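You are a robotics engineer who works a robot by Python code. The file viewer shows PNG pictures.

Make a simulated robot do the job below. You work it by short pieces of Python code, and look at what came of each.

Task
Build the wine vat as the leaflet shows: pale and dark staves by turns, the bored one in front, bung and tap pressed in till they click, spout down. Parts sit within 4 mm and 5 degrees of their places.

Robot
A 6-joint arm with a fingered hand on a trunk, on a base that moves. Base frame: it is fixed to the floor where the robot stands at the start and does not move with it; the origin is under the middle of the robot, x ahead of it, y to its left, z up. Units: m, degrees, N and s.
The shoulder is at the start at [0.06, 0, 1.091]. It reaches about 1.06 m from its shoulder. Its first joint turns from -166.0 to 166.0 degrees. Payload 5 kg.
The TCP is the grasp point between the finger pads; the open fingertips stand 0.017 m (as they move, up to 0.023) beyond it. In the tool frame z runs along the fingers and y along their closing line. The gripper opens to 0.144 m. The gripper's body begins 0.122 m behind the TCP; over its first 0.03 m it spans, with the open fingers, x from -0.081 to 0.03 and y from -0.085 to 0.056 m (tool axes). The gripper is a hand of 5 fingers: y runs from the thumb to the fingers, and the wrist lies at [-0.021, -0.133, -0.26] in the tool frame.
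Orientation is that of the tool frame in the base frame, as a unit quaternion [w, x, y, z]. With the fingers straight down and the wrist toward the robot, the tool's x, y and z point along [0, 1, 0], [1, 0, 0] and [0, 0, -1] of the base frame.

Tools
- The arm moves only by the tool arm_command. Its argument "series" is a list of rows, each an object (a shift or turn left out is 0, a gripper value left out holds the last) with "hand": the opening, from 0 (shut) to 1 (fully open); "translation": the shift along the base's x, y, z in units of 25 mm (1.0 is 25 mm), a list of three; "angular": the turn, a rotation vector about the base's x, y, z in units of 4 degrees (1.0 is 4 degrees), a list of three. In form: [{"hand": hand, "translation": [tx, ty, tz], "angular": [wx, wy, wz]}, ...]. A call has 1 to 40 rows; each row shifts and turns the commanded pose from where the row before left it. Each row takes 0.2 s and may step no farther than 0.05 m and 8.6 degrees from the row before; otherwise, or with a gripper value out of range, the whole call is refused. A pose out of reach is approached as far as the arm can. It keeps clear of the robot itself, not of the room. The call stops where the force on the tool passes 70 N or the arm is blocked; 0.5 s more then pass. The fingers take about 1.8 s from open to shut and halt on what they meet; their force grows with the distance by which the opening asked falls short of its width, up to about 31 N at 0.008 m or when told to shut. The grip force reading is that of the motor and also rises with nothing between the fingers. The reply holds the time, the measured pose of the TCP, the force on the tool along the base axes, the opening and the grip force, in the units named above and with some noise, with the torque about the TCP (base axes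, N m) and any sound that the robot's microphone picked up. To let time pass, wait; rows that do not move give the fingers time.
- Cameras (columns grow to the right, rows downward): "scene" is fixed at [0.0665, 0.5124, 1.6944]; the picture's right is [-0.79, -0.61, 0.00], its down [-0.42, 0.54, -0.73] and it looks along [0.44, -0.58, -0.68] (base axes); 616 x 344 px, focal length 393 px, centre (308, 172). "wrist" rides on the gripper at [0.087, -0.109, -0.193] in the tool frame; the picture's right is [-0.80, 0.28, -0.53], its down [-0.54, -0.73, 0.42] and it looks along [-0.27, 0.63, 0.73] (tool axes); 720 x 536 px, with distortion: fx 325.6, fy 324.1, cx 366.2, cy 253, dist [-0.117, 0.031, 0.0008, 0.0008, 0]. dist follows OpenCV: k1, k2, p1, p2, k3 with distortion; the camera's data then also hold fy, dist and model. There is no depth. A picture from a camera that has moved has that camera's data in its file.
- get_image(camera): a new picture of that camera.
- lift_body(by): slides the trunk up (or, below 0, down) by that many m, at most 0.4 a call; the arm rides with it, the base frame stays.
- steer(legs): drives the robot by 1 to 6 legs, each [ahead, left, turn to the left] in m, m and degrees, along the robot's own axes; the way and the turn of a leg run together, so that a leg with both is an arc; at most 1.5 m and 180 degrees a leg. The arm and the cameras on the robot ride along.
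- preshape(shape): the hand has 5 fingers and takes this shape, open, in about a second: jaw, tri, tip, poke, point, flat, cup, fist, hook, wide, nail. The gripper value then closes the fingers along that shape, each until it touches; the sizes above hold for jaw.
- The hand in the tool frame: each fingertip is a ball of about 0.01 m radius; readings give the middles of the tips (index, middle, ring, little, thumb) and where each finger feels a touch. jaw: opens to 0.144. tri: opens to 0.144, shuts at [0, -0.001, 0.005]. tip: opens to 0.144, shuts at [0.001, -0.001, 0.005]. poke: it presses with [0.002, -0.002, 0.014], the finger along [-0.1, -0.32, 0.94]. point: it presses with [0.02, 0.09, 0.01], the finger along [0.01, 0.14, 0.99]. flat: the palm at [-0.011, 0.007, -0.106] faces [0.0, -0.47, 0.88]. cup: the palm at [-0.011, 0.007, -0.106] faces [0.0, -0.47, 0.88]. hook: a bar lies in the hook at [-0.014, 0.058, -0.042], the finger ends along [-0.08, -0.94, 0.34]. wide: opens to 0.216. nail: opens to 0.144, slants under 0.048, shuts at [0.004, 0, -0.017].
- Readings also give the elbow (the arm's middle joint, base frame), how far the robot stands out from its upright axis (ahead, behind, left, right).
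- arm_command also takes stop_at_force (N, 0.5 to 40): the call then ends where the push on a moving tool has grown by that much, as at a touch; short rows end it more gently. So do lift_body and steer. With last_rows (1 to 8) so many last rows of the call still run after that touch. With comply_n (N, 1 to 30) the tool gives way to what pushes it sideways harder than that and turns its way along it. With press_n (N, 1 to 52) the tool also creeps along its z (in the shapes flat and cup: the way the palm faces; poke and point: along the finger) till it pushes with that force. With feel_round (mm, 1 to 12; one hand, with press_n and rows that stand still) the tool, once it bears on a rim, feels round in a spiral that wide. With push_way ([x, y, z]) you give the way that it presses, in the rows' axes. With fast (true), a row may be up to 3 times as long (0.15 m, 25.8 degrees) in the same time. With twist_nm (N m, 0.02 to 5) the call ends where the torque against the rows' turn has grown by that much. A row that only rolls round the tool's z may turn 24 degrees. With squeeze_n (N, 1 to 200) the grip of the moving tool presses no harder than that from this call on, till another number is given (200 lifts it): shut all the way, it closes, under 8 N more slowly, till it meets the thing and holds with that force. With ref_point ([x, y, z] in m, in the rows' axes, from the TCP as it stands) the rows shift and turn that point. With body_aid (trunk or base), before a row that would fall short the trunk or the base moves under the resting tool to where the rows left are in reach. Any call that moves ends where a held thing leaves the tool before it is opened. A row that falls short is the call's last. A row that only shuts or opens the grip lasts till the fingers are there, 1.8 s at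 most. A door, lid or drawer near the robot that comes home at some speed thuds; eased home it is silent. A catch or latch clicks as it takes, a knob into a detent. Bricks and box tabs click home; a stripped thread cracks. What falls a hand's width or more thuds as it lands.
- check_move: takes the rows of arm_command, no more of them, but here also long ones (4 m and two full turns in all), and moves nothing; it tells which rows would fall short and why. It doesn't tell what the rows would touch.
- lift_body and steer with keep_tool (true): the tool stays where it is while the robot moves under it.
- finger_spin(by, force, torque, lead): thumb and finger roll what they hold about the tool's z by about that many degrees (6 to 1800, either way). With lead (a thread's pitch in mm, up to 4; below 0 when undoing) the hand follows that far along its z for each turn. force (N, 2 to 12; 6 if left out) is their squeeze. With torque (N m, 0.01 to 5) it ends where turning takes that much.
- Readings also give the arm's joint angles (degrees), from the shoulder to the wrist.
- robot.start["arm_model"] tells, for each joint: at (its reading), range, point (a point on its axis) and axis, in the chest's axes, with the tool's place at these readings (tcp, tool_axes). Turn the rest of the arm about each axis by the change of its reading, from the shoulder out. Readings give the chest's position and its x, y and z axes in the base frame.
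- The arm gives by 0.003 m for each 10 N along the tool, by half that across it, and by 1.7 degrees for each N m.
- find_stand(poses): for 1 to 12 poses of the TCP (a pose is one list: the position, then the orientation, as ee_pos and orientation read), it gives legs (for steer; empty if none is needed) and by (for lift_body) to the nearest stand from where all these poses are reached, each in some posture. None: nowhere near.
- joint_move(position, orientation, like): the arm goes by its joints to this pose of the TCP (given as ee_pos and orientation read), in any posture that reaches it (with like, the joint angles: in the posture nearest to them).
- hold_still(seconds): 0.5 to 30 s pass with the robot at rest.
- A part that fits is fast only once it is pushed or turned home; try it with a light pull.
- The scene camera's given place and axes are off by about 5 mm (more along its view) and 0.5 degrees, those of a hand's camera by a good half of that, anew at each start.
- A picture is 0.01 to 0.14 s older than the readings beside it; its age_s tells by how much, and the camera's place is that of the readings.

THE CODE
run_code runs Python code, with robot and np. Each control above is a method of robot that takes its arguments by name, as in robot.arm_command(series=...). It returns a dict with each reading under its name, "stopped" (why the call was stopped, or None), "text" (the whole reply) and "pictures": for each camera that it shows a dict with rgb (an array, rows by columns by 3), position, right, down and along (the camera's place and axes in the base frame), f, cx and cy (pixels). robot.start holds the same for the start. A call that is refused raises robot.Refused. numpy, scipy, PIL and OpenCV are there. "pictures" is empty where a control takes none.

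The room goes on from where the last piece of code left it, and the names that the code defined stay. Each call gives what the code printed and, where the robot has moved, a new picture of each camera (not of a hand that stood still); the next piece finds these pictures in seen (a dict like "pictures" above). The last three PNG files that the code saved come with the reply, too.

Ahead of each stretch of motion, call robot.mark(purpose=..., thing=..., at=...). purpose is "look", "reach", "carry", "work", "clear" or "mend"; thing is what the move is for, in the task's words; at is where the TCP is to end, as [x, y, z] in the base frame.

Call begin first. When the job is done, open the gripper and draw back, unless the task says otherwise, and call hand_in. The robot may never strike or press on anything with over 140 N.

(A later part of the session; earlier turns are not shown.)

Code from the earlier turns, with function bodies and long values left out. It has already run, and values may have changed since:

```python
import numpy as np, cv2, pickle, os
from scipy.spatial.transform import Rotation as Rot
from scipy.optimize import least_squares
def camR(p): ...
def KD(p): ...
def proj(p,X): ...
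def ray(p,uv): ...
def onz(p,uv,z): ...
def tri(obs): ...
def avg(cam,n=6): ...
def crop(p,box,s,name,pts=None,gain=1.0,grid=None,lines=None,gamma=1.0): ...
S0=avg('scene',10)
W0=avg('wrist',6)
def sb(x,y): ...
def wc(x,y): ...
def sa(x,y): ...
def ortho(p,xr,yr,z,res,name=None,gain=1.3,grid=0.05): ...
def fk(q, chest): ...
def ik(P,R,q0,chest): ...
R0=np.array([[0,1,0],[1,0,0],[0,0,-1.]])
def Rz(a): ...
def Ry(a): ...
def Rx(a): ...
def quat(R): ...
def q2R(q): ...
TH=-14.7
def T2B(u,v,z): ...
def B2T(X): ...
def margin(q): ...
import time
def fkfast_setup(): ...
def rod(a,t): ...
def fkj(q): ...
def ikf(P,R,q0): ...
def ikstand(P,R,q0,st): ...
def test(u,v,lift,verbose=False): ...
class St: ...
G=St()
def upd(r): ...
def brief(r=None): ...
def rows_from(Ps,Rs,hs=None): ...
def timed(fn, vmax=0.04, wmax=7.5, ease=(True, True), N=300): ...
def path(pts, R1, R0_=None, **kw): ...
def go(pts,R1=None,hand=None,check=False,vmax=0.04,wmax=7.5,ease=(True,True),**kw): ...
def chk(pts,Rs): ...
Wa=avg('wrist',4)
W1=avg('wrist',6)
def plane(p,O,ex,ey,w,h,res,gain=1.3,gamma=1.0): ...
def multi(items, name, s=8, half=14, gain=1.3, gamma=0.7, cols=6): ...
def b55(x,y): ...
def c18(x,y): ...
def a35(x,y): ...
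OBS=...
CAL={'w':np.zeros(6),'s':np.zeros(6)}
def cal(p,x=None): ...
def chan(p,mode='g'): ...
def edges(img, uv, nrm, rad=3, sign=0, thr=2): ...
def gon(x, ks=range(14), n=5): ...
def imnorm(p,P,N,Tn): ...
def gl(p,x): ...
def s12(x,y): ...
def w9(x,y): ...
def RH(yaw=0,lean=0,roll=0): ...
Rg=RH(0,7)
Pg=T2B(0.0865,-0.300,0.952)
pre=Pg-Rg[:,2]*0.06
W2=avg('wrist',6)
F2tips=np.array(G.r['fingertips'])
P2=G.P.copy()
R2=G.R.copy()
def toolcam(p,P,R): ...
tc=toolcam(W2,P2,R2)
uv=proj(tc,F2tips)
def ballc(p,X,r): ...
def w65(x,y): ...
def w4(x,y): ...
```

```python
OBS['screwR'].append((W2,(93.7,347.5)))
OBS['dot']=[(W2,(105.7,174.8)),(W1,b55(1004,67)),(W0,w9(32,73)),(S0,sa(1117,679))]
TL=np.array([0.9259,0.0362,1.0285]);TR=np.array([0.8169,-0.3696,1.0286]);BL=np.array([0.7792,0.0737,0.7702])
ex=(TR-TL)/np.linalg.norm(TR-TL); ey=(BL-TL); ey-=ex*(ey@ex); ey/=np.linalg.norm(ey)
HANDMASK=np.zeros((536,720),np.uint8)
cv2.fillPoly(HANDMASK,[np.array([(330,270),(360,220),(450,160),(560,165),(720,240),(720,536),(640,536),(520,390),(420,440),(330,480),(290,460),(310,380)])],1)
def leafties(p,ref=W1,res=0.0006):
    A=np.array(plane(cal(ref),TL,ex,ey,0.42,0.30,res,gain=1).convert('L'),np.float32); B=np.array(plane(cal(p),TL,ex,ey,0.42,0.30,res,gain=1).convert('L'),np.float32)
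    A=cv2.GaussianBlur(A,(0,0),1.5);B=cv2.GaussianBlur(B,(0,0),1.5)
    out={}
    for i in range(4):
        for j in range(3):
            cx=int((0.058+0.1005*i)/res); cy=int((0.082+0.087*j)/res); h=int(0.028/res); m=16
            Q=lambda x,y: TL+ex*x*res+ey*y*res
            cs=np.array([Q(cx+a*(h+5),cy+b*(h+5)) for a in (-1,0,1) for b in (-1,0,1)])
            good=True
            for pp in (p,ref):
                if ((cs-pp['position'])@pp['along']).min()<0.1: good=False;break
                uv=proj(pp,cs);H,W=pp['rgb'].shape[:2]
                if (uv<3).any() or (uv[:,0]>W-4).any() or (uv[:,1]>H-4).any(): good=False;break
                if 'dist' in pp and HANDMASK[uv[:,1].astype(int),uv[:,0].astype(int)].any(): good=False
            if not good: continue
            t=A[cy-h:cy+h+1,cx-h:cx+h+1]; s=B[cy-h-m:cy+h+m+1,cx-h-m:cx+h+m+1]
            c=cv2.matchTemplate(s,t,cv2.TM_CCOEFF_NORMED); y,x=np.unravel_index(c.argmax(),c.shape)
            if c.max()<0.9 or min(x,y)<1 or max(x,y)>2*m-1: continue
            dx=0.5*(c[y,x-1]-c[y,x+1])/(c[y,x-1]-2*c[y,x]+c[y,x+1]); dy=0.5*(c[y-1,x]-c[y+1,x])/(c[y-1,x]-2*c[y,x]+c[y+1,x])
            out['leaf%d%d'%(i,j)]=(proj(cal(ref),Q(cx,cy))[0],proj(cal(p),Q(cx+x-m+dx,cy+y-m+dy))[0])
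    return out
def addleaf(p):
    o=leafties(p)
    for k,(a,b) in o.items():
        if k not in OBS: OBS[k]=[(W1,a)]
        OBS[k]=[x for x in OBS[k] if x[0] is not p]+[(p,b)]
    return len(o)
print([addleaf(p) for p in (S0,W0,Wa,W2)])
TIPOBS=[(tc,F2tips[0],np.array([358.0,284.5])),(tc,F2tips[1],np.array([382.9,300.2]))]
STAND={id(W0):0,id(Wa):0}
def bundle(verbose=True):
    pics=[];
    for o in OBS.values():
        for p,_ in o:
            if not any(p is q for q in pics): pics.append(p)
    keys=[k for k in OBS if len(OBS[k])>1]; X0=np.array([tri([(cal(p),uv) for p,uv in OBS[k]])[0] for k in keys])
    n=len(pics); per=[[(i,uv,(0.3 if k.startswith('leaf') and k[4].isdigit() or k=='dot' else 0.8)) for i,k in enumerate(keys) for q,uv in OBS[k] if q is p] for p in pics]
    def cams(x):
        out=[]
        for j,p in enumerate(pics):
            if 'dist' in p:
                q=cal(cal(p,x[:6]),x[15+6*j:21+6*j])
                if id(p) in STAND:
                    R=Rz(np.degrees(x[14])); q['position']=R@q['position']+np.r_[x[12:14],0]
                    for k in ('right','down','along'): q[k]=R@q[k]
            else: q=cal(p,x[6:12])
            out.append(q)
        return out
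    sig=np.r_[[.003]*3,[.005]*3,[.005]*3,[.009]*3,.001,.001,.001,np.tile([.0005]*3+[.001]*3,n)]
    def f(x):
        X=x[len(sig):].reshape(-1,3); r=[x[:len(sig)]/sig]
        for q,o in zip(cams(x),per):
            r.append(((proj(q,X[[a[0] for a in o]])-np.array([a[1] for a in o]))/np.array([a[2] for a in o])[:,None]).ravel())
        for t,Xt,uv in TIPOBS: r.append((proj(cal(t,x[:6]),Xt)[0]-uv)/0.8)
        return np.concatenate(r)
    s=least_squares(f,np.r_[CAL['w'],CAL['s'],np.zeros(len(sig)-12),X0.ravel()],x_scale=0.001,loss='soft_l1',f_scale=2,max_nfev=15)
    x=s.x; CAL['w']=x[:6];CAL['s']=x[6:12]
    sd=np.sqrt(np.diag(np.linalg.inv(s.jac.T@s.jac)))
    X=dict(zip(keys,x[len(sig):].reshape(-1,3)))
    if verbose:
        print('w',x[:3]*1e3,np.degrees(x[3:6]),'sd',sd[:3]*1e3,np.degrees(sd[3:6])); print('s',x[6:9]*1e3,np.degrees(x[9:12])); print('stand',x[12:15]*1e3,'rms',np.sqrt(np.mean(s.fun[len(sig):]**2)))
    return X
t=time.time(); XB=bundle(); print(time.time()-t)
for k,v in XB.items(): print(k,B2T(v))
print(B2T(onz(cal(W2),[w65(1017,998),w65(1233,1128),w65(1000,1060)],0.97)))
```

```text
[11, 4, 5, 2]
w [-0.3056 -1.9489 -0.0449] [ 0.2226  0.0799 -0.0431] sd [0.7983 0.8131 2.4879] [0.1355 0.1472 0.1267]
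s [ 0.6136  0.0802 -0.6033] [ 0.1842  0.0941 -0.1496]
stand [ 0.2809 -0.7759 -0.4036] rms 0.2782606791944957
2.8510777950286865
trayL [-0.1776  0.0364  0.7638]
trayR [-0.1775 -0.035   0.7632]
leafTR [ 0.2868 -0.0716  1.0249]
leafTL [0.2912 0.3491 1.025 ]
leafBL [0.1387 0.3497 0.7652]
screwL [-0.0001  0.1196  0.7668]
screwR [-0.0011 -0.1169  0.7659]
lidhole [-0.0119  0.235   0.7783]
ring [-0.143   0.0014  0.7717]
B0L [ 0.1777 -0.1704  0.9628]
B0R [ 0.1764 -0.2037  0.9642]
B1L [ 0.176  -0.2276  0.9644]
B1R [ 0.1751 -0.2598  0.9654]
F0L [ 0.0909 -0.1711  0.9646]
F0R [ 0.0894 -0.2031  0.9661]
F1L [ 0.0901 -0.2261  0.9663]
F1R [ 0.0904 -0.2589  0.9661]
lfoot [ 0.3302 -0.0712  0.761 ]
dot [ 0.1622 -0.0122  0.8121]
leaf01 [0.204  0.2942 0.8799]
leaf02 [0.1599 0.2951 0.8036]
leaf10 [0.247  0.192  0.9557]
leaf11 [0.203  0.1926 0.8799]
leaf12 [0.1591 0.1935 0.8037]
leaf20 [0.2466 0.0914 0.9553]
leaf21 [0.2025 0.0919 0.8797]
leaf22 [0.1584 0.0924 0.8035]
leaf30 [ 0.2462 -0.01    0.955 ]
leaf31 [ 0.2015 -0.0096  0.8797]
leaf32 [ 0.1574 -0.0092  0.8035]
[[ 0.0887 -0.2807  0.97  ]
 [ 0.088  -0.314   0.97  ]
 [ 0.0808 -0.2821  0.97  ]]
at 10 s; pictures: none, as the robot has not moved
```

```python
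print(B2T(onz(cal(W2),[w65(1017,998),w65(1233,1128),w65(1000,1060)],0.966)))
Pg=T2B(0.084,-0.298,0.948)
go([Pg],Rg,vmax=0.02)
W3=avg('wrist',4); P3=G.P.copy();R3=G.R.copy()
r=upd(robot.arm_command(series=[{'hand':0.0}],squeeze_n=20)); print(r['text'])
W4=avg('wrist',6); P4=G.P.copy();R4=G.R.copy()
crop(W3,(230,230,430,430),5,'a.png',gain=1.3,gamma=0.8,grid=20)
crop(W4,(230,230,430,430),5,'b.png',gain=1.3,gamma=0.8,grid=20)
```

```text
[[ 0.09   -0.2818  0.966 ]
 [ 0.0893 -0.3156  0.966 ]
 [ 0.082  -0.2833  0.966 ]]
t 11.3 stop None P [0.5648, -0.5379, 0.9473] T [ 0.0838 -0.2982  0.9473] F [0.8, 0.5, 0.0] M [0.03, 0.0, -0.03] w 0.0415 ff 0.1 q [38.0, 13.8, 0.0, 111.2, 15.3, 33.9, -50.2]
    {"joints allow a turn about the tool's z of": [0.0, -100.0]}
   err mm [-0.2 -0.1 -0.7] deg [0.33 0.07 0.03] rows 6
clock: 13.2
ee_pos: [0.5649, -0.5379, 0.9475]
orientation: [-0.049, 0.789, 0.611, -0.037]
contact_force: [0.6, -0.2, -0.2]
mean force: [0.06, 0.15, 0.1]
ft_torque: [-0.02, -0.03, 0.01]
gripper_width: 0.0076
finger_force: 19.4
shape: tri
fingertips: [[0.0139, 0.0087, 0.0056], [-0.012, 0.0088, 0.0051], [-0.035, -0.0106, -0.0815], [-0.0513, -0.0105, -0.0891], [-0.0002, -0.0172, 0.0038]]
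touch: [[0.0135, 0.0016, 0.0062], [-0.0121, 0.0011, 0.0064], -, -, [0.0004, -0.01, 0.0032]]
joint angles: [38.0, 13.8, 0.0, 111.2, 15.4, 33.9, -50.2]
elbow: [0.1783, -0.3134, 1.4277]
joints allow a turn about the tool's z of: [0.0, -100.0]
trunk travel left (down, up): [-0.5, 0.09]
robot x, y, heading: [0.0227, -0.2417, 0.2]
stands out: [0.615, 0.319, 0.319, 0.399]
chest position: [0.021, -0.2408, 1.0901]
chest axes: [[1.0, 0.0035, -0.0008], [-0.0035, 1.0, 0.0005], [0.0008, -0.0005, 1.0]]
at 13 s; pictures: scene, wrist, a.png, b.png
```

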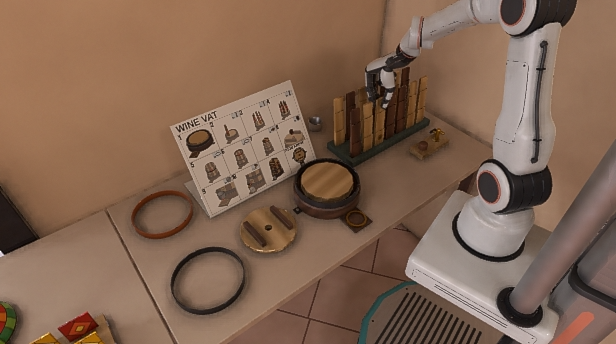

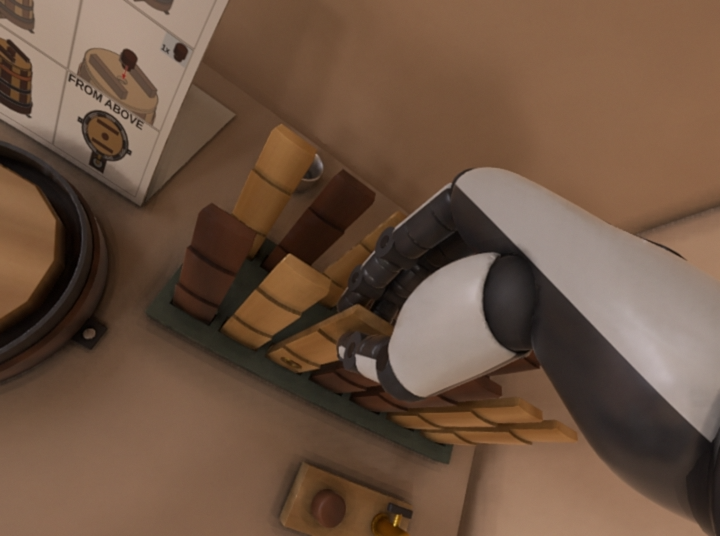

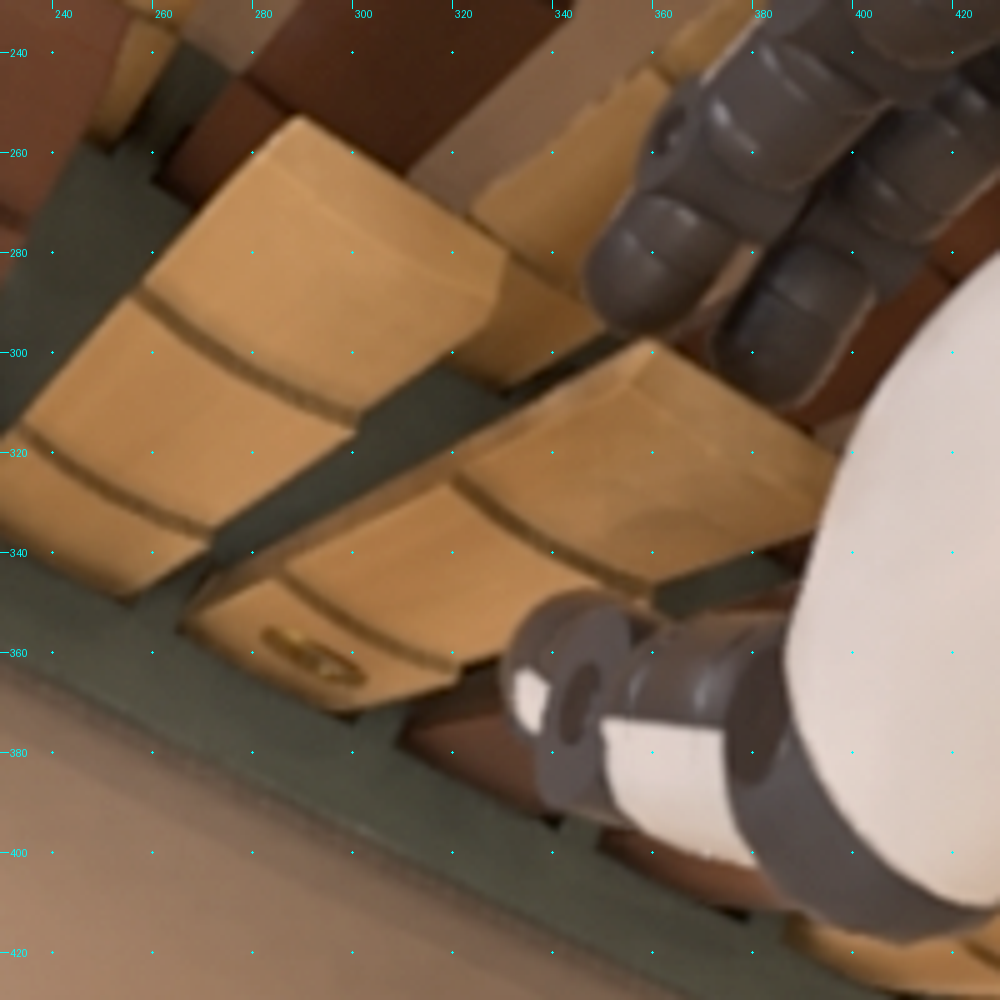

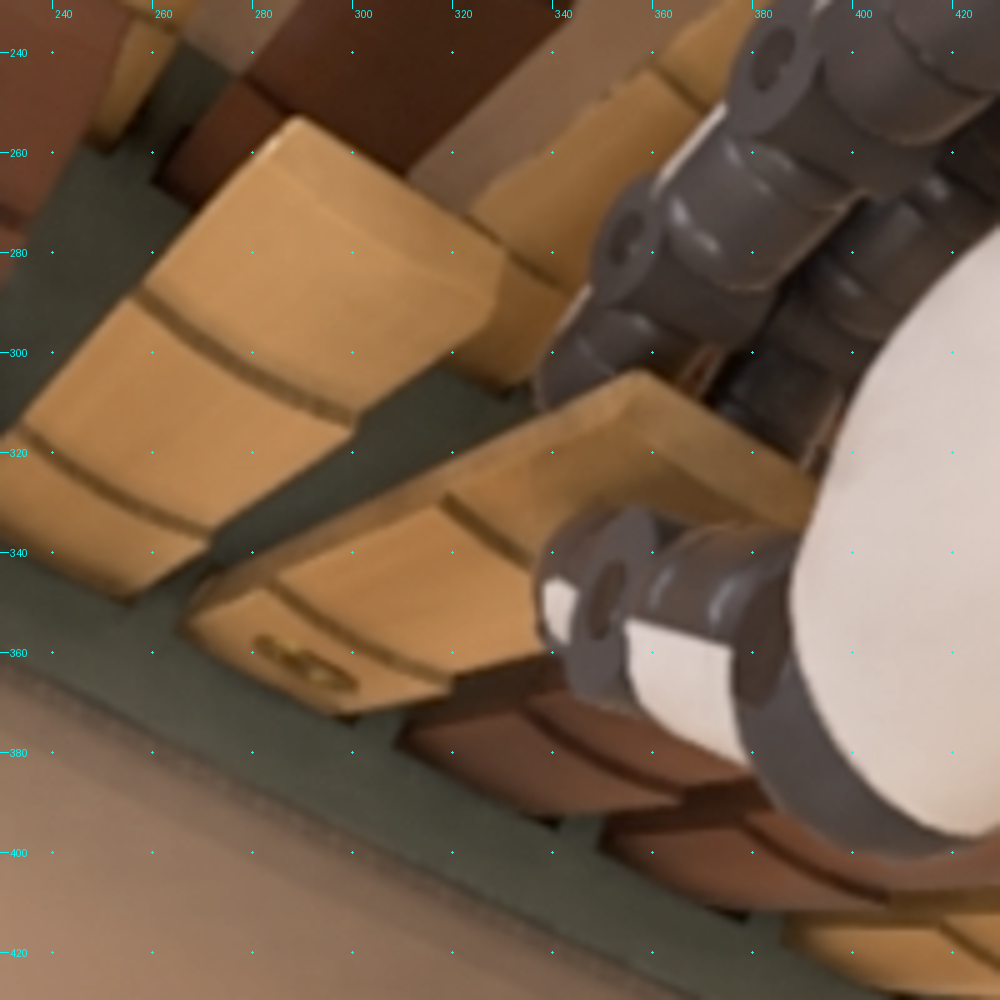

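```python
C=np.array([0.5594,-0.2282,0])+Rz(TH)@np.array([-0.0005,0.0013,0])
Ph=T2B(-0.072,0,1.04)
robot.mark(purpose='carry',thing='bored stave',at=T2B(-0.070,0,0.985).tolist())
up=Rz(TH)@np.array([np.sin(np.radians(5)),0,np.cos(np.radians(5))])
go([G.P+up*0.04],vmax=0.015)
W5=avg('wrist',4); P5=G.P.copy();R5=G.R.copy(); S5=avg('scene',4)
print(go([T2B(0.03,-0.28,1.03),T2B(-0.05,-0.15,1.045),Ph],RH(0,6),check=True).split('\n')[0])
crop(W5,(230,230,430,430),5,'a.png',gain=1.3,gamma=0.8,grid=20)
```

```text
t 14.7 stop None P [0.5679, -0.5386, 0.9881] T [ 0.0875 -0.2994  0.9881] F [0.3, -0.7, -0.9] M [-0.02, -0.01, 0.0] w 0.0067 ff 19.7 q [37.8, 11.3, 0.0, 108.2, 10.3, 39.8, -47.6]
    {'touch': [[0.0124, 0.0025, 0.0062], [-0.0124, 0.0017, 0.0053], None, None, [0.0003, -0.0089, 0.0031]], "joints allow a turn about the tool's z of": [10.0, -100.0]}
   err mm [-0.4  0.2  0.8] deg [0. 0. 0.] rows 5
every row is in reach
at 15 s; pictures: scene, wrist, a.png
```

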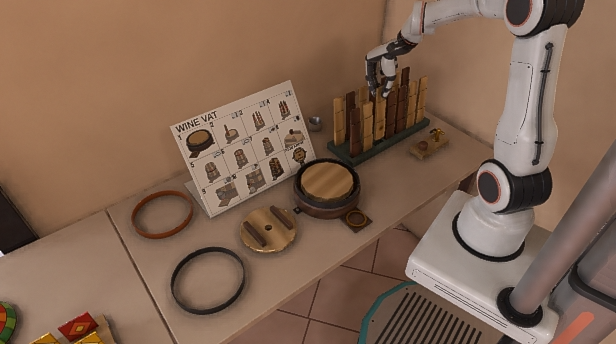

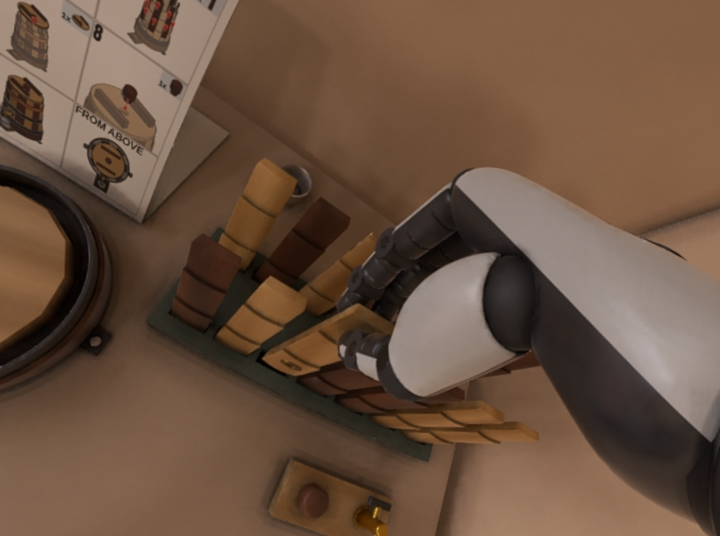

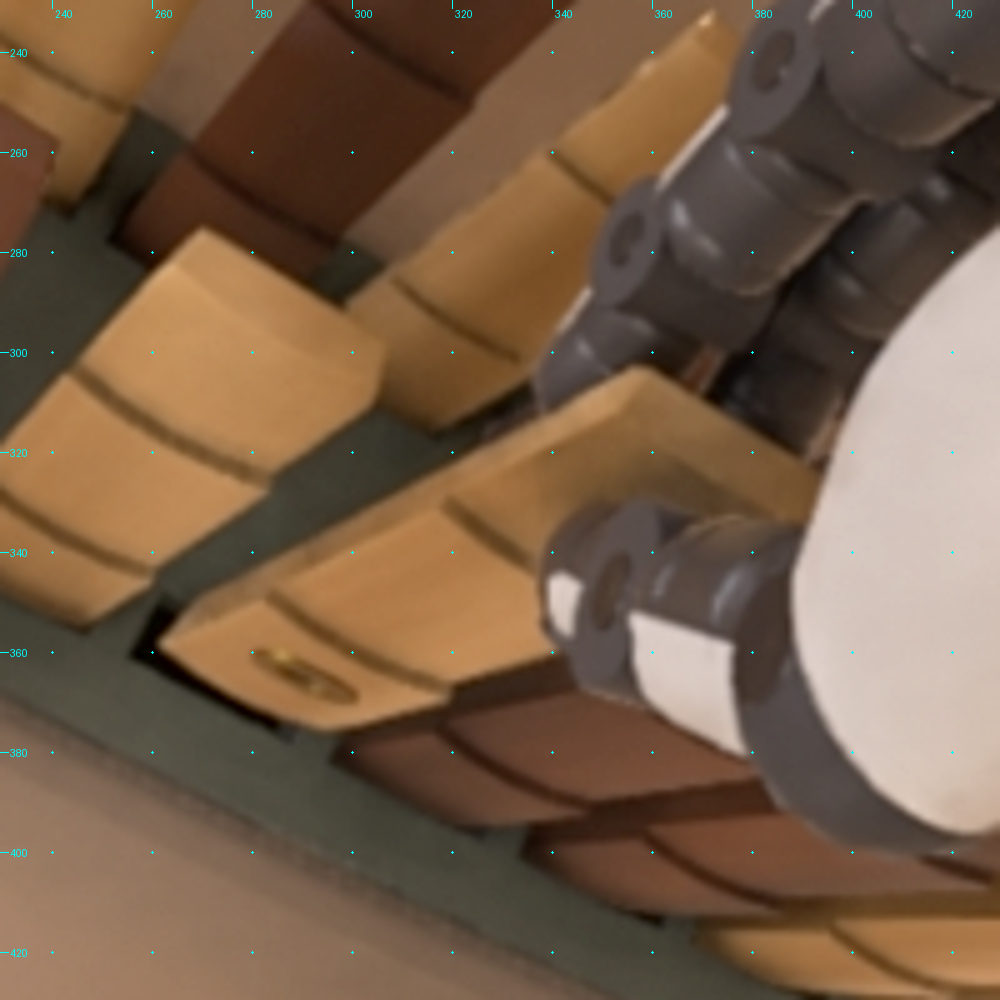

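```python
go([T2B(0.03,-0.28,1.025),T2B(-0.05,-0.15,1.04),Ph],RH(0,6))
W6=avg('wrist',6); P6=G.P.copy();R6=G.R.copy(); S6=avg('scene',8)
crop(W6,(150,190,430,450),4.5,'a.png',gain=1.3,gamma=0.7,grid=20)
crop(S6,(285,90,405,240),8,'b.png',gain=1.3,gamma=0.7,grid=10)
```

```text
t 18.2 stop None P [0.488, -0.2093, 1.0369] T [-0.0734 -0.0011  1.0369] F [-0.2, 0.0, -0.2] M [0.02, -0.03, 0.03] w 0.0067 ff 19.9 q [-6.3, -20.7, 0.0, 133.8, -28.9, 45.5, 20.3]
    {'touch': [[0.0127, 0.0023, 0.0061], [-0.0122, 0.0018, 0.0049], None, None, [0.0009, -0.009, 0.0028]], "joints allow a turn about the tool's z of": [210.0, -10.0]}
   err mm [-1.6 -0.8 -3.1] deg [ 0.12  0.12 -0.44] rows 12
at 18 s; pictures: scene, wrist, a.png, b.png
```

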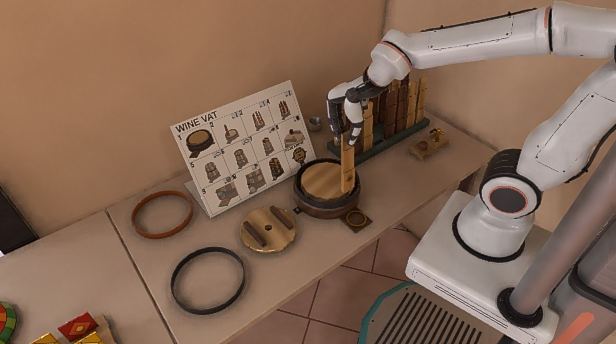

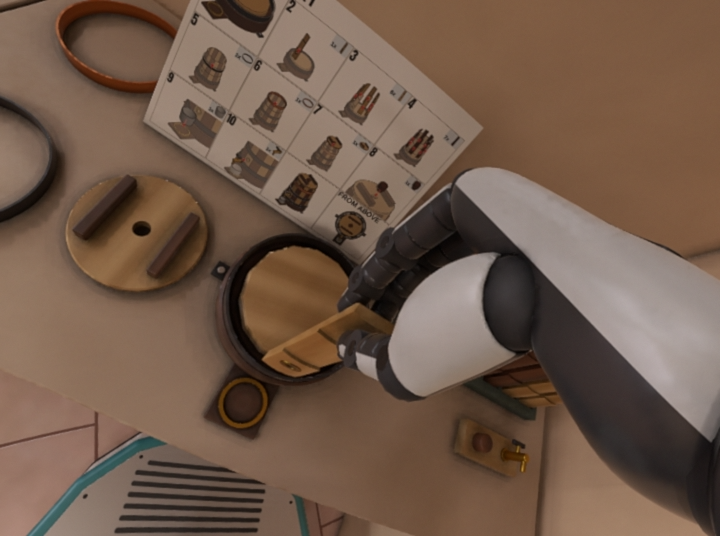

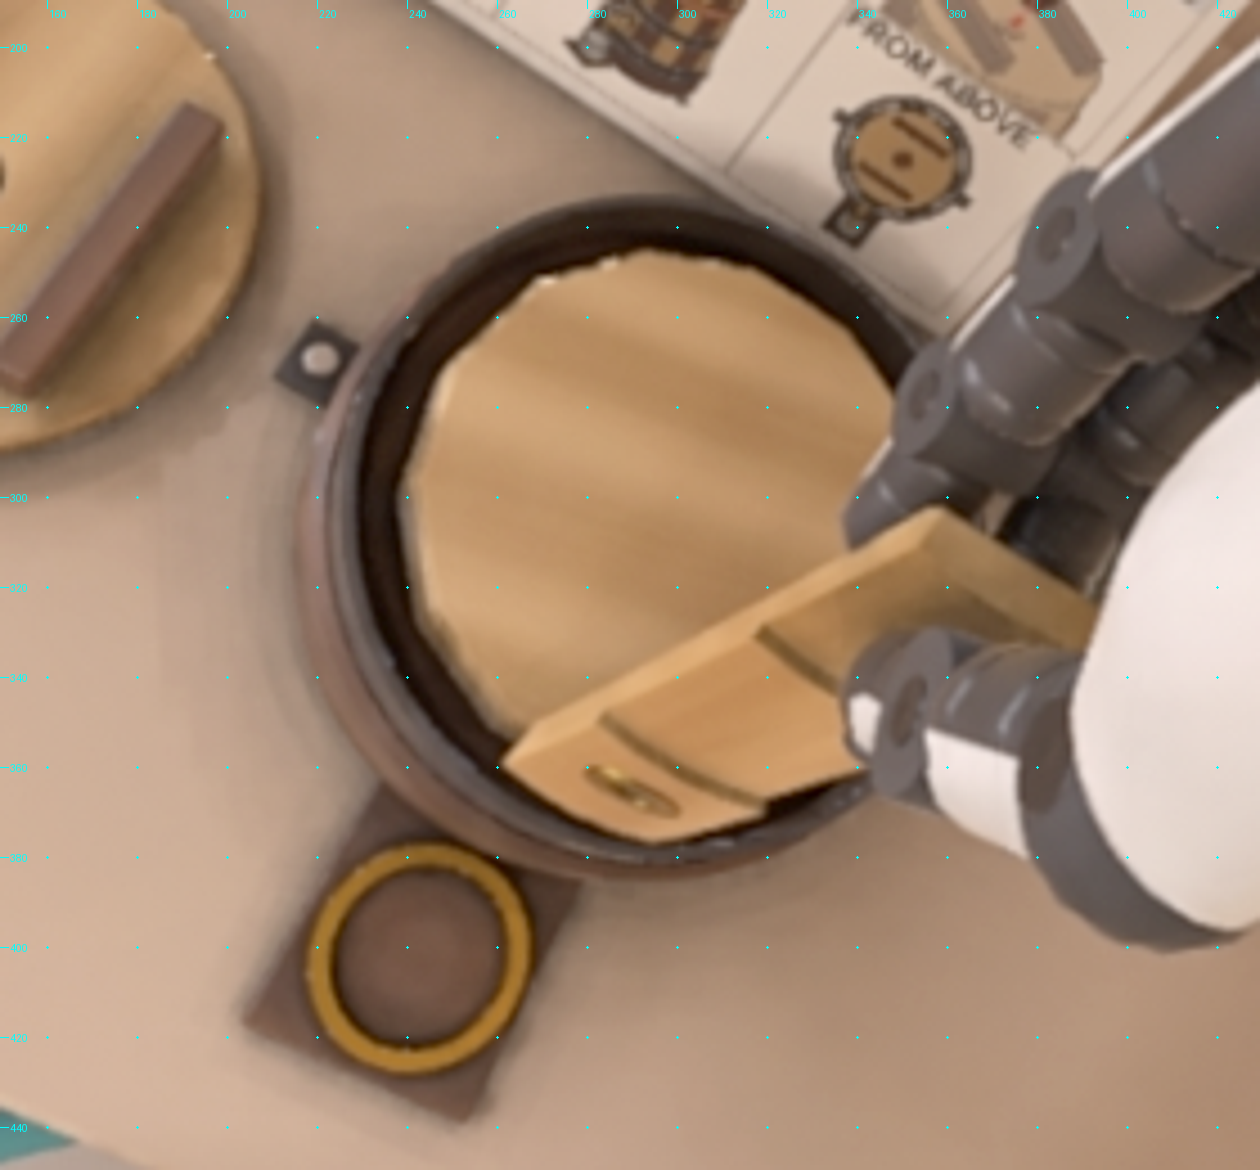

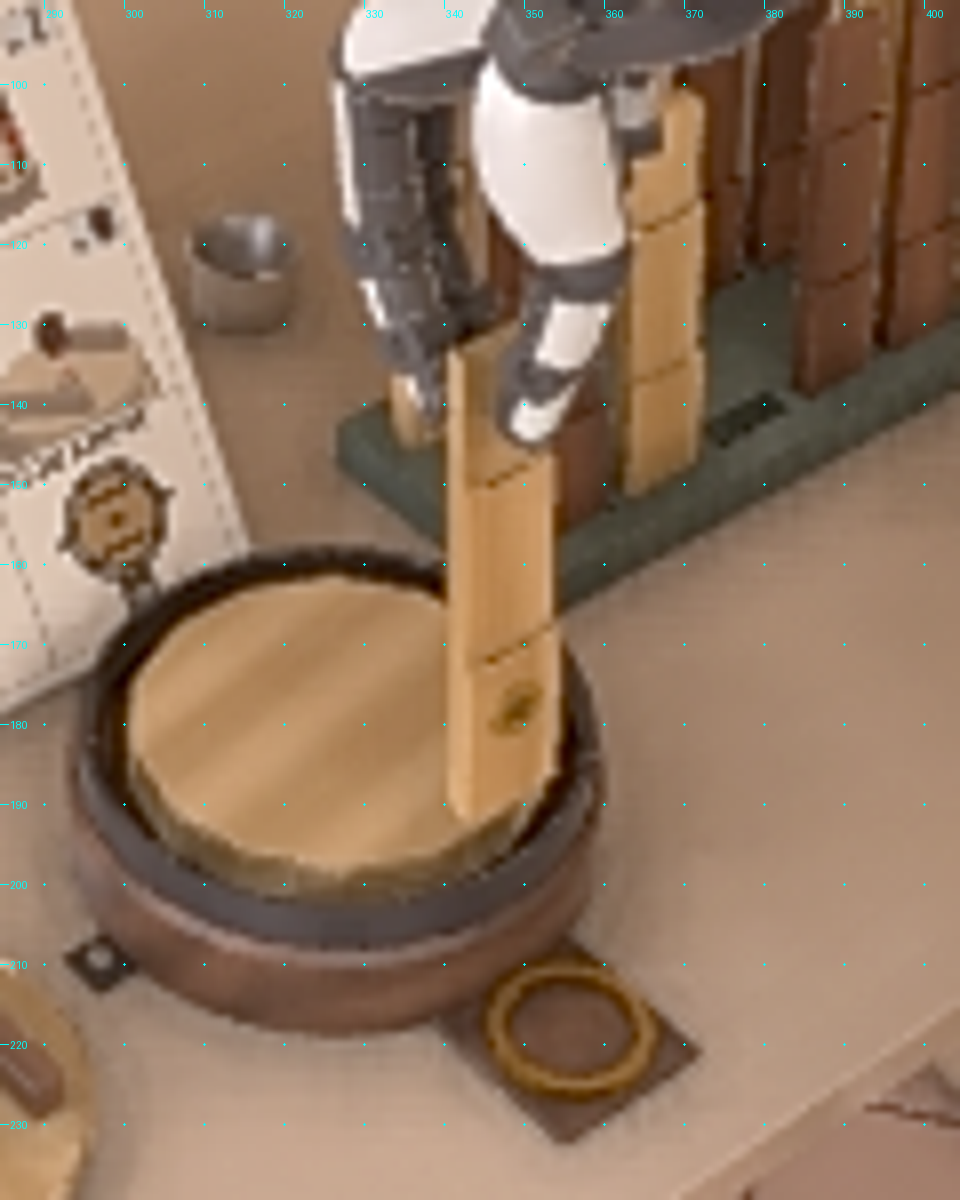

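```python
def w45(x,y): return (150+x/4.5-.5,190+y/4.5-.5)
def s8(x,y): return (285+x/8-.5,90+y/8-.5)
OBS['screwL'].append((W6,w45(320,359))); OBS['dot'].append((W6,w45(903,159)))
OBS['trayL'].append((W6,w45(243,1022))); OBS['trayR'].append((W6,w45(468,1122))); OBS['ring'].append((W6,w45(420,958)))
print([addleaf(p) for p in (W6,W3,W5)])
XB=bundle()
L={'topIL':((935,505),(447,350)),'l2L':((760,631),(470,490)),'l1L':((603,716),(472,668)),'l1R':((763,808),(557,627)),'footOL':((502,762),(470,825)),'footIL':((525,728),(447,805)),'footOR':((660,843),(557,770)),'bore':((632,791),(516,707))}
for k,(a,b) in L.items():
    X,e=tri([(cal(W6),w45(*a)),(cal(S6),s8(*b))]); print(k,B2T(X),'tool',R6.T@(X-P6),np.array(e).ravel())
def fit_disc(views,x0,iters=3,verbose=True):
    x=np.array(x0,float)
    for it in range(iters):
        obs=[]
        for p,ks in views:
            q=cal(p); P,N,Tn=gon(x,ks); uv,n=imnorm(q,P,N,Tn); e,ok,g=edges(chan(p),uv,n,rad=2.5,sign=-1,thr=4); obs.append((q,ks,e,n,ok))
        def f(x):
            return np.concatenate([((proj(q,gon(x,ks)[0])-e)*n).sum(1)[ok] for q,ks,e,n,ok in obs])
        s=least_squares(f,x,x_scale=[.001,.001,.001,.001,.5],loss='soft_l1',f_scale=0.3); x=s.x
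    if verbose: print('disc',B2T(x[:3]),x[3:], 'rms',np.sqrt(np.mean(s.fun**2)),[round(float(np.mean(((proj(q,gon(x,ks)[0])-e)*n).sum(1)[ok])),2) for q,ks,e,n,ok in obs])
    return x
DV=[(W0,range(14)),(S0,range(14)),(W1,range(14)),(W6,range(6,14)),(Wa,range(8,14)),(W2,range(2,6)),(W3,range(3,5))]
xd=fit_disc(DV,[C[0],C[1],0.8245,0.082,TH])
def circ(c,r,z,a0=0,a1=360,n=90): return np.array([[c[0]+r*np.cos(t),c[1]+r*np.sin(t),z] for t in np.radians(np.linspace(a0,a1,n))])
for p,box,s,nm in ((W1,(140,220,330,400),7,'a.png'),(W2,(0,170,130,410),5,'b.png'),(W0,(215,55,345,175),8,'c.png')):
    q=cal(p); crop(p,box,s,nm,gain=1.3,gamma=0.5,lines=gl(q,xd)+[proj(q,circ(xd,r,z)) for r,z in ((0.1005,0.816),(0.1035,0.816),(0.1035,0.798))])
```

```text
[9, 2, 2]
w [-0.436  -1.6404  0.5749] [ 0.1607  0.046  -0.0325] sd [0.7384 0.7672 2.4205] [0.1237 0.1331 0.1138]
s [ 1.0805  0.4837 -0.0002] [ 0.135   0.1127 -0.1841]
stand [ 0.3683 -0.9402 -0.5696] rms 0.29838625537546953
topIL [-0.0673  0.016   1.0579] tool [ 0.0172  0.0037 -0.0214] [-0.4 -1.7  0.4  0.1]
l2L [-0.0818  0.0167  1.0079] tool [ 0.0178 -0.0054  0.0298] [ 0.1  0.3 -0.1 -0. ]
l1L [-0.0905  0.0179  0.9322] tool [ 0.0188 -0.0059  0.106 ] [ 0.1  0.4 -0.1 -0. ]
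l1R [-0.0907 -0.0238  0.9282] tool [-0.023  -0.0054  0.1099] [-0.1 -0.2  0.1 -0. ]
footOL [-0.0967  0.0194  0.8583] tool [ 0.0201 -0.0043  0.1801] [ 0.2  0.8 -0.3 -0. ]
footIL [-0.0861  0.0195  0.8602] tool [0.0203 0.0061 0.1771] [-0.1 -0.4  0.2  0. ]
footOR [-0.096  -0.0262  0.8579] tool [-0.0255 -0.0031  0.1803] [-0.1 -0.1  0.1 -0. ]
bore [-0.0962 -0.0011  0.906 ] tool [-0.0003 -0.0087  0.1326] [-0.1 -0.2  0.1 -0. ]
disc [-0.0003  0.0002  0.8281] [  0.081  -15.1726] rms 0.6257811819424076 [0.06, 0.09, 0.02, -0.06, -0.53, -0.33, 0.4]
at 18 s; pictures: a.png, b.png, c.png
```

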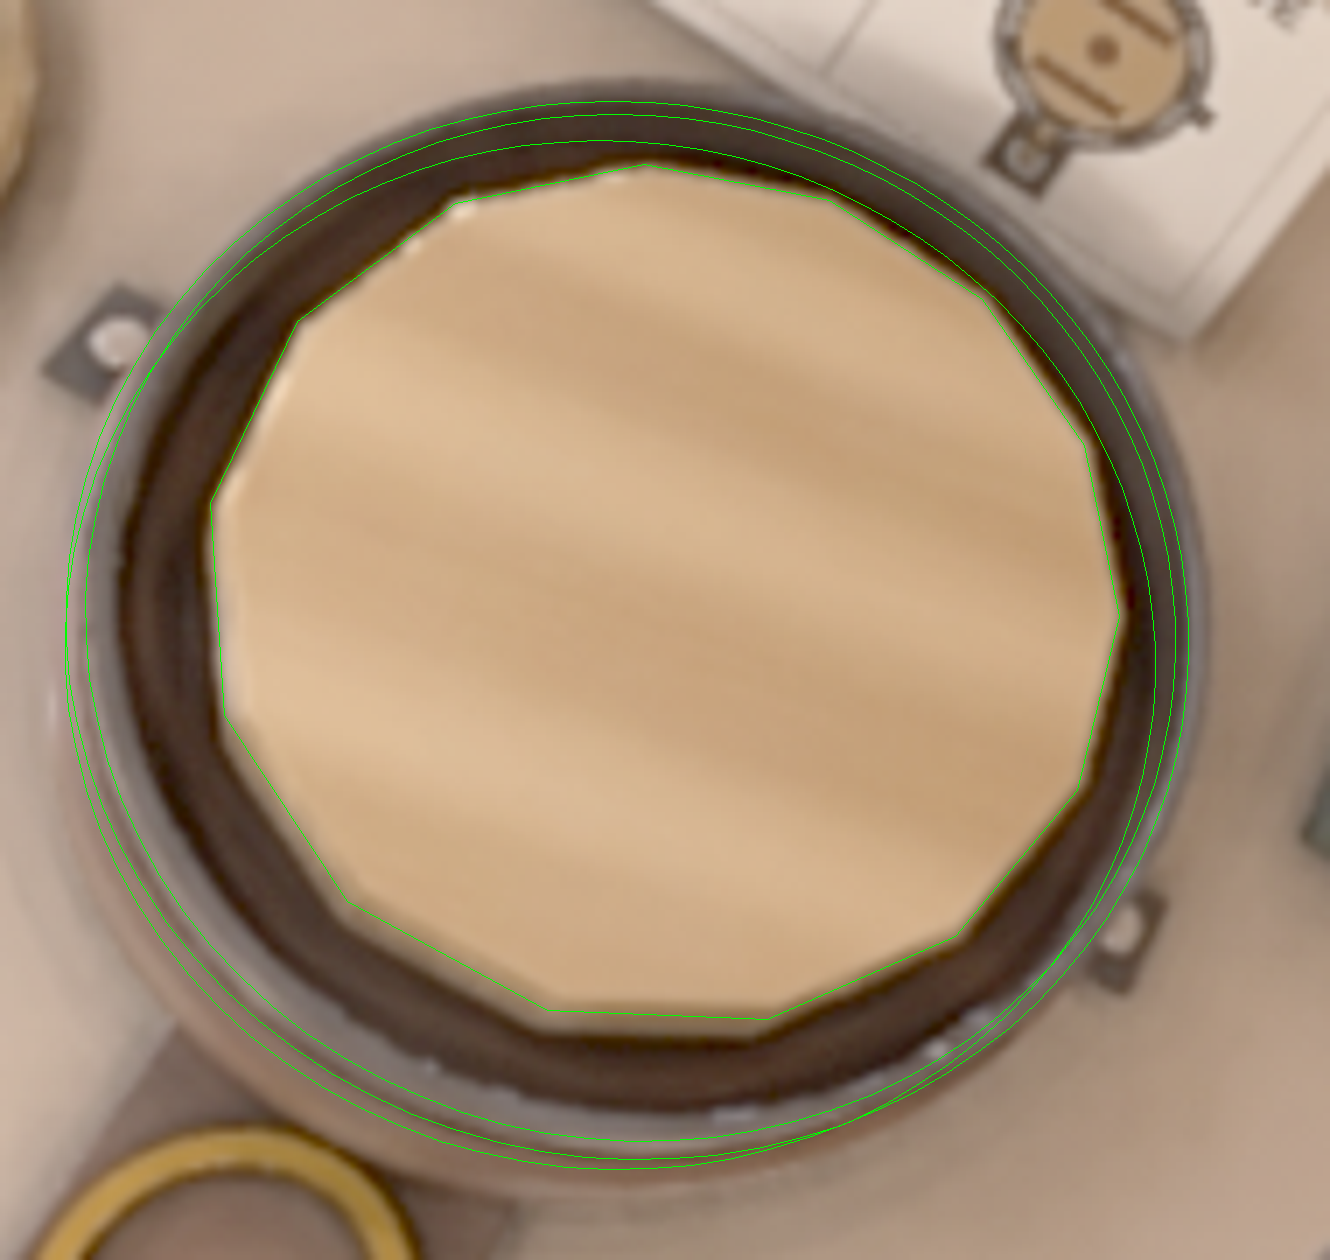

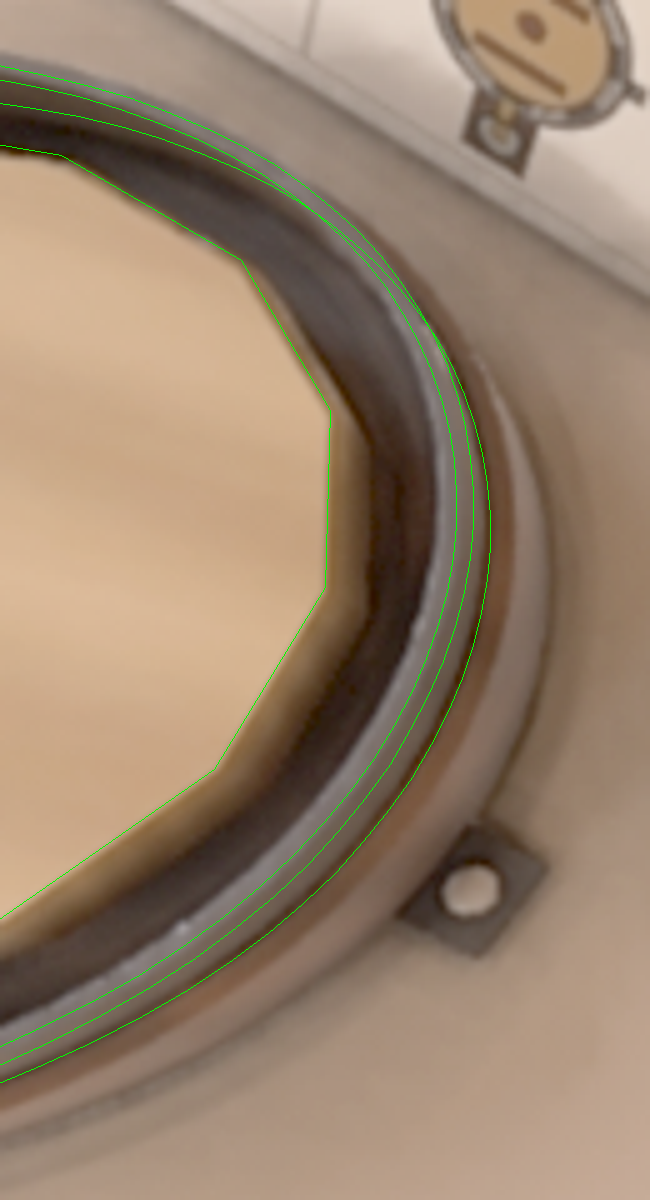

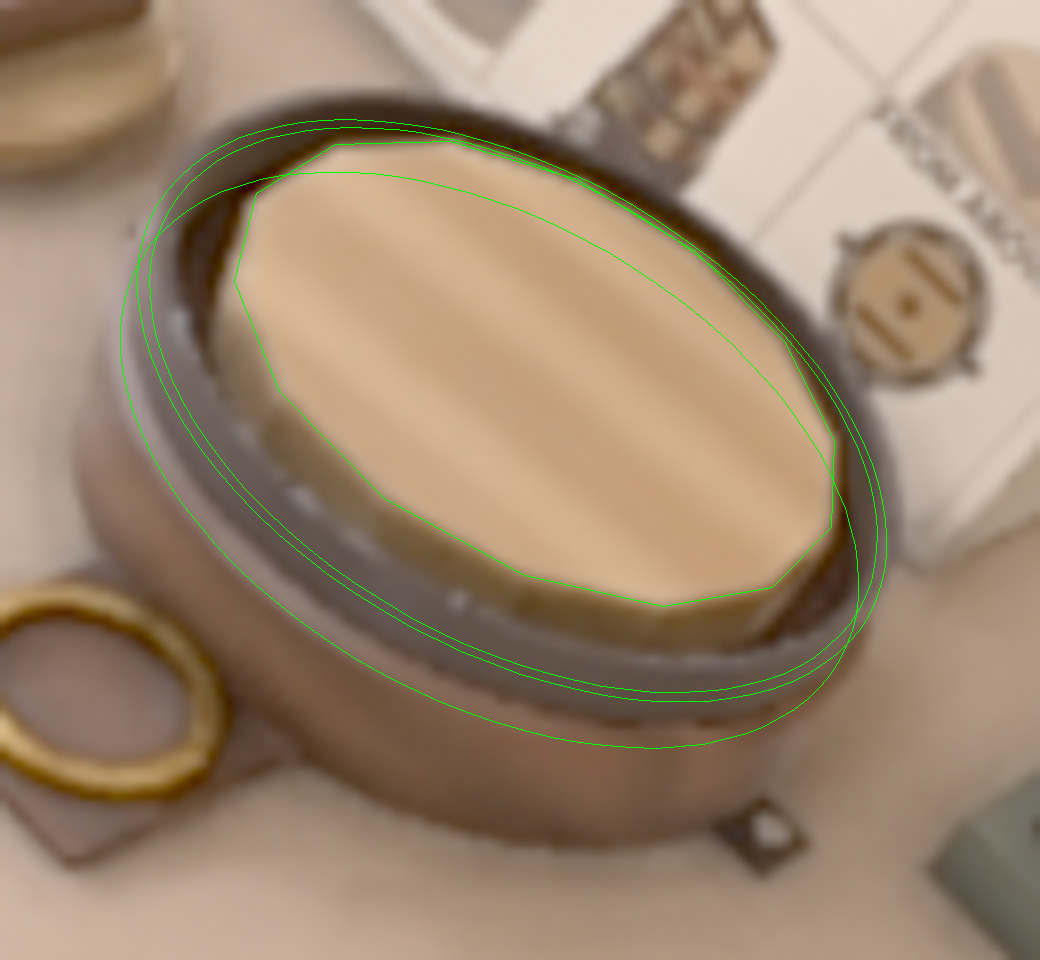

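```python
def fit_circ(views,x0,free=(0,1,2,3),rad=2.5,iters=3,mode='g',thr=2):
    # views: (p,a0,a1,sign) angles in base frame ; x: cx,cy,z,r
    x=np.array(x0,float); free=list(free)
    for it in range(iters):
        obs=[]
        for p,a0,a1,sg in views:
            q=cal(p); t=np.radians(np.arange(a0,a1,3.)); N=np.c_[np.cos(t),np.sin(t),0*t];Tn=np.c_[-np.sin(t),np.cos(t),0*t]
            uv,n=imnorm(q,x[:3]+N*x[3],N,Tn); e,ok,g=edges(chan(p,mode),uv,n,rad=rad,sign=sg,thr=thr); obs.append((q,N,e,n,ok))
        def f(y):
            xx=x.copy();xx[free]=y
            return np.concatenate([((proj(q,xx[:3]+N*xx[3])-e)*n).sum(1)[ok] for q,N,e,n,ok in obs])
        s=least_squares(f,x[free],x_scale=.001,loss='soft_l1',f_scale=0.3); x[free]=s.x
    print('circ',B2T(x[:3]),round(x[3],4),'rms',np.sqrt(np.mean(s.fun**2)).round(2),len(s.fun)); return x
xi=fit_circ([(W1,60,270,1),(W2,230,310,1),(W3,230,300,1),(Wa,70,140,1),(W6,60,140,1)],[xd[0],xd[1],0.826,0.0985],free=(2,3),mode='log')
xo=fit_circ([(W1,-70,40,1),(W0,-60,70,1),(S0,-100,0,1),(W6,-20,40,1),(Wa,-30,40,1)],[xd[0],xd[1],0.826,0.102],free=(2,3),mode='log')
# stave model: frame x=width(left), y=inward, z=down along inner face, origin top centre of inner face
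SM=dict(L=0.2005,w0=0.0162,kw=0.0215,s2=0.051,s1=0.127,t=[0.0072,0.0092,0.0110],k=0.0,bul=0.0021)
def stave_curves(m=None):
    m=m or SM; tn=np.tan(np.pi/14)
    def sec(s,t,n=9):
        w=m['w0']+m['kw']*s+t*tn; a=np.linspace(1,-1,n)
        return np.c_[a*w,-(t+m['bul']*(1-a*a)*(w/0.02)),np.full(n,s)]
    def inn(s,sg): return np.array([sg*(m['w0']+m['kw']*s),0,s])
    t=m['t'];s=[0,m['s2'],m['s1'],m['L']]; c={}
    c['topI']=np.array([inn(0,1),inn(0,-1)]); c['footI']=np.array([inn(s[3],1),inn(s[3],-1)])
    c['IL']=np.array([inn(0,1),inn(s[3],1)]); c['IR']=np.array([inn(0,-1),inn(s[3],-1)])
    for i in range(3):
        a=sec(s[i],t[i]);b=sec(s[i+1],t[i]); c['u%d'%i]=a;c['d%d'%i]=b
        c['OL%d'%i]=np.array([a[0],b[0]]);c['OR%d'%i]=np.array([a[-1],b[-1]])
    for nm,s_,i,sg in (('eTL',0,0,1),('eTR',0,0,-1),('eFL',s[3],2,1),('eFR',s[3],2,-1)):
        c[nm]=np.array([inn(s_,sg),sec(s_,t[i])[0 if sg>0 else -1]])
    return c
def dens(c,n=12):
    d=np.r_[0,np.cumsum(np.linalg.norm(np.diff(c,axis=0),axis=1))]; t=np.linspace(0,d[-1],n)
    return np.array([np.interp(t,d,c[:,i]) for i in range(3)]).T
def stave_lines(p,O,R,keys=None):
    return [proj(cal(p),O+dens(c)@R.T) for k,c in stave_curves().items() if keys is None or k in keys]
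Oh=np.array([0,0.002,-0.020]); Rh=Rot.from_rotvec(np.radians([-1.3,-0.7,0])).as_matrix()
crop(W6,(250,290,410,390),9,'a.png',gain=1.3,gamma=0.9,lines=stave_lines(W6,P6+R6@Oh,R6@Rh))
crop(S6,(325,125,370,200),14,'b.png',gain=1.3,gamma=0.9,lines=stave_lines(S6,P6+R6@Oh,R6@Rh))
```

```text
circ [-0.0003  0.0002  0.8195] 0.0963 rms 1.09 167
circ [-0.0003  0.0002  0.8258] 0.1005 rms 0.76 155
at 18 s; pictures: a.png, b.png
```

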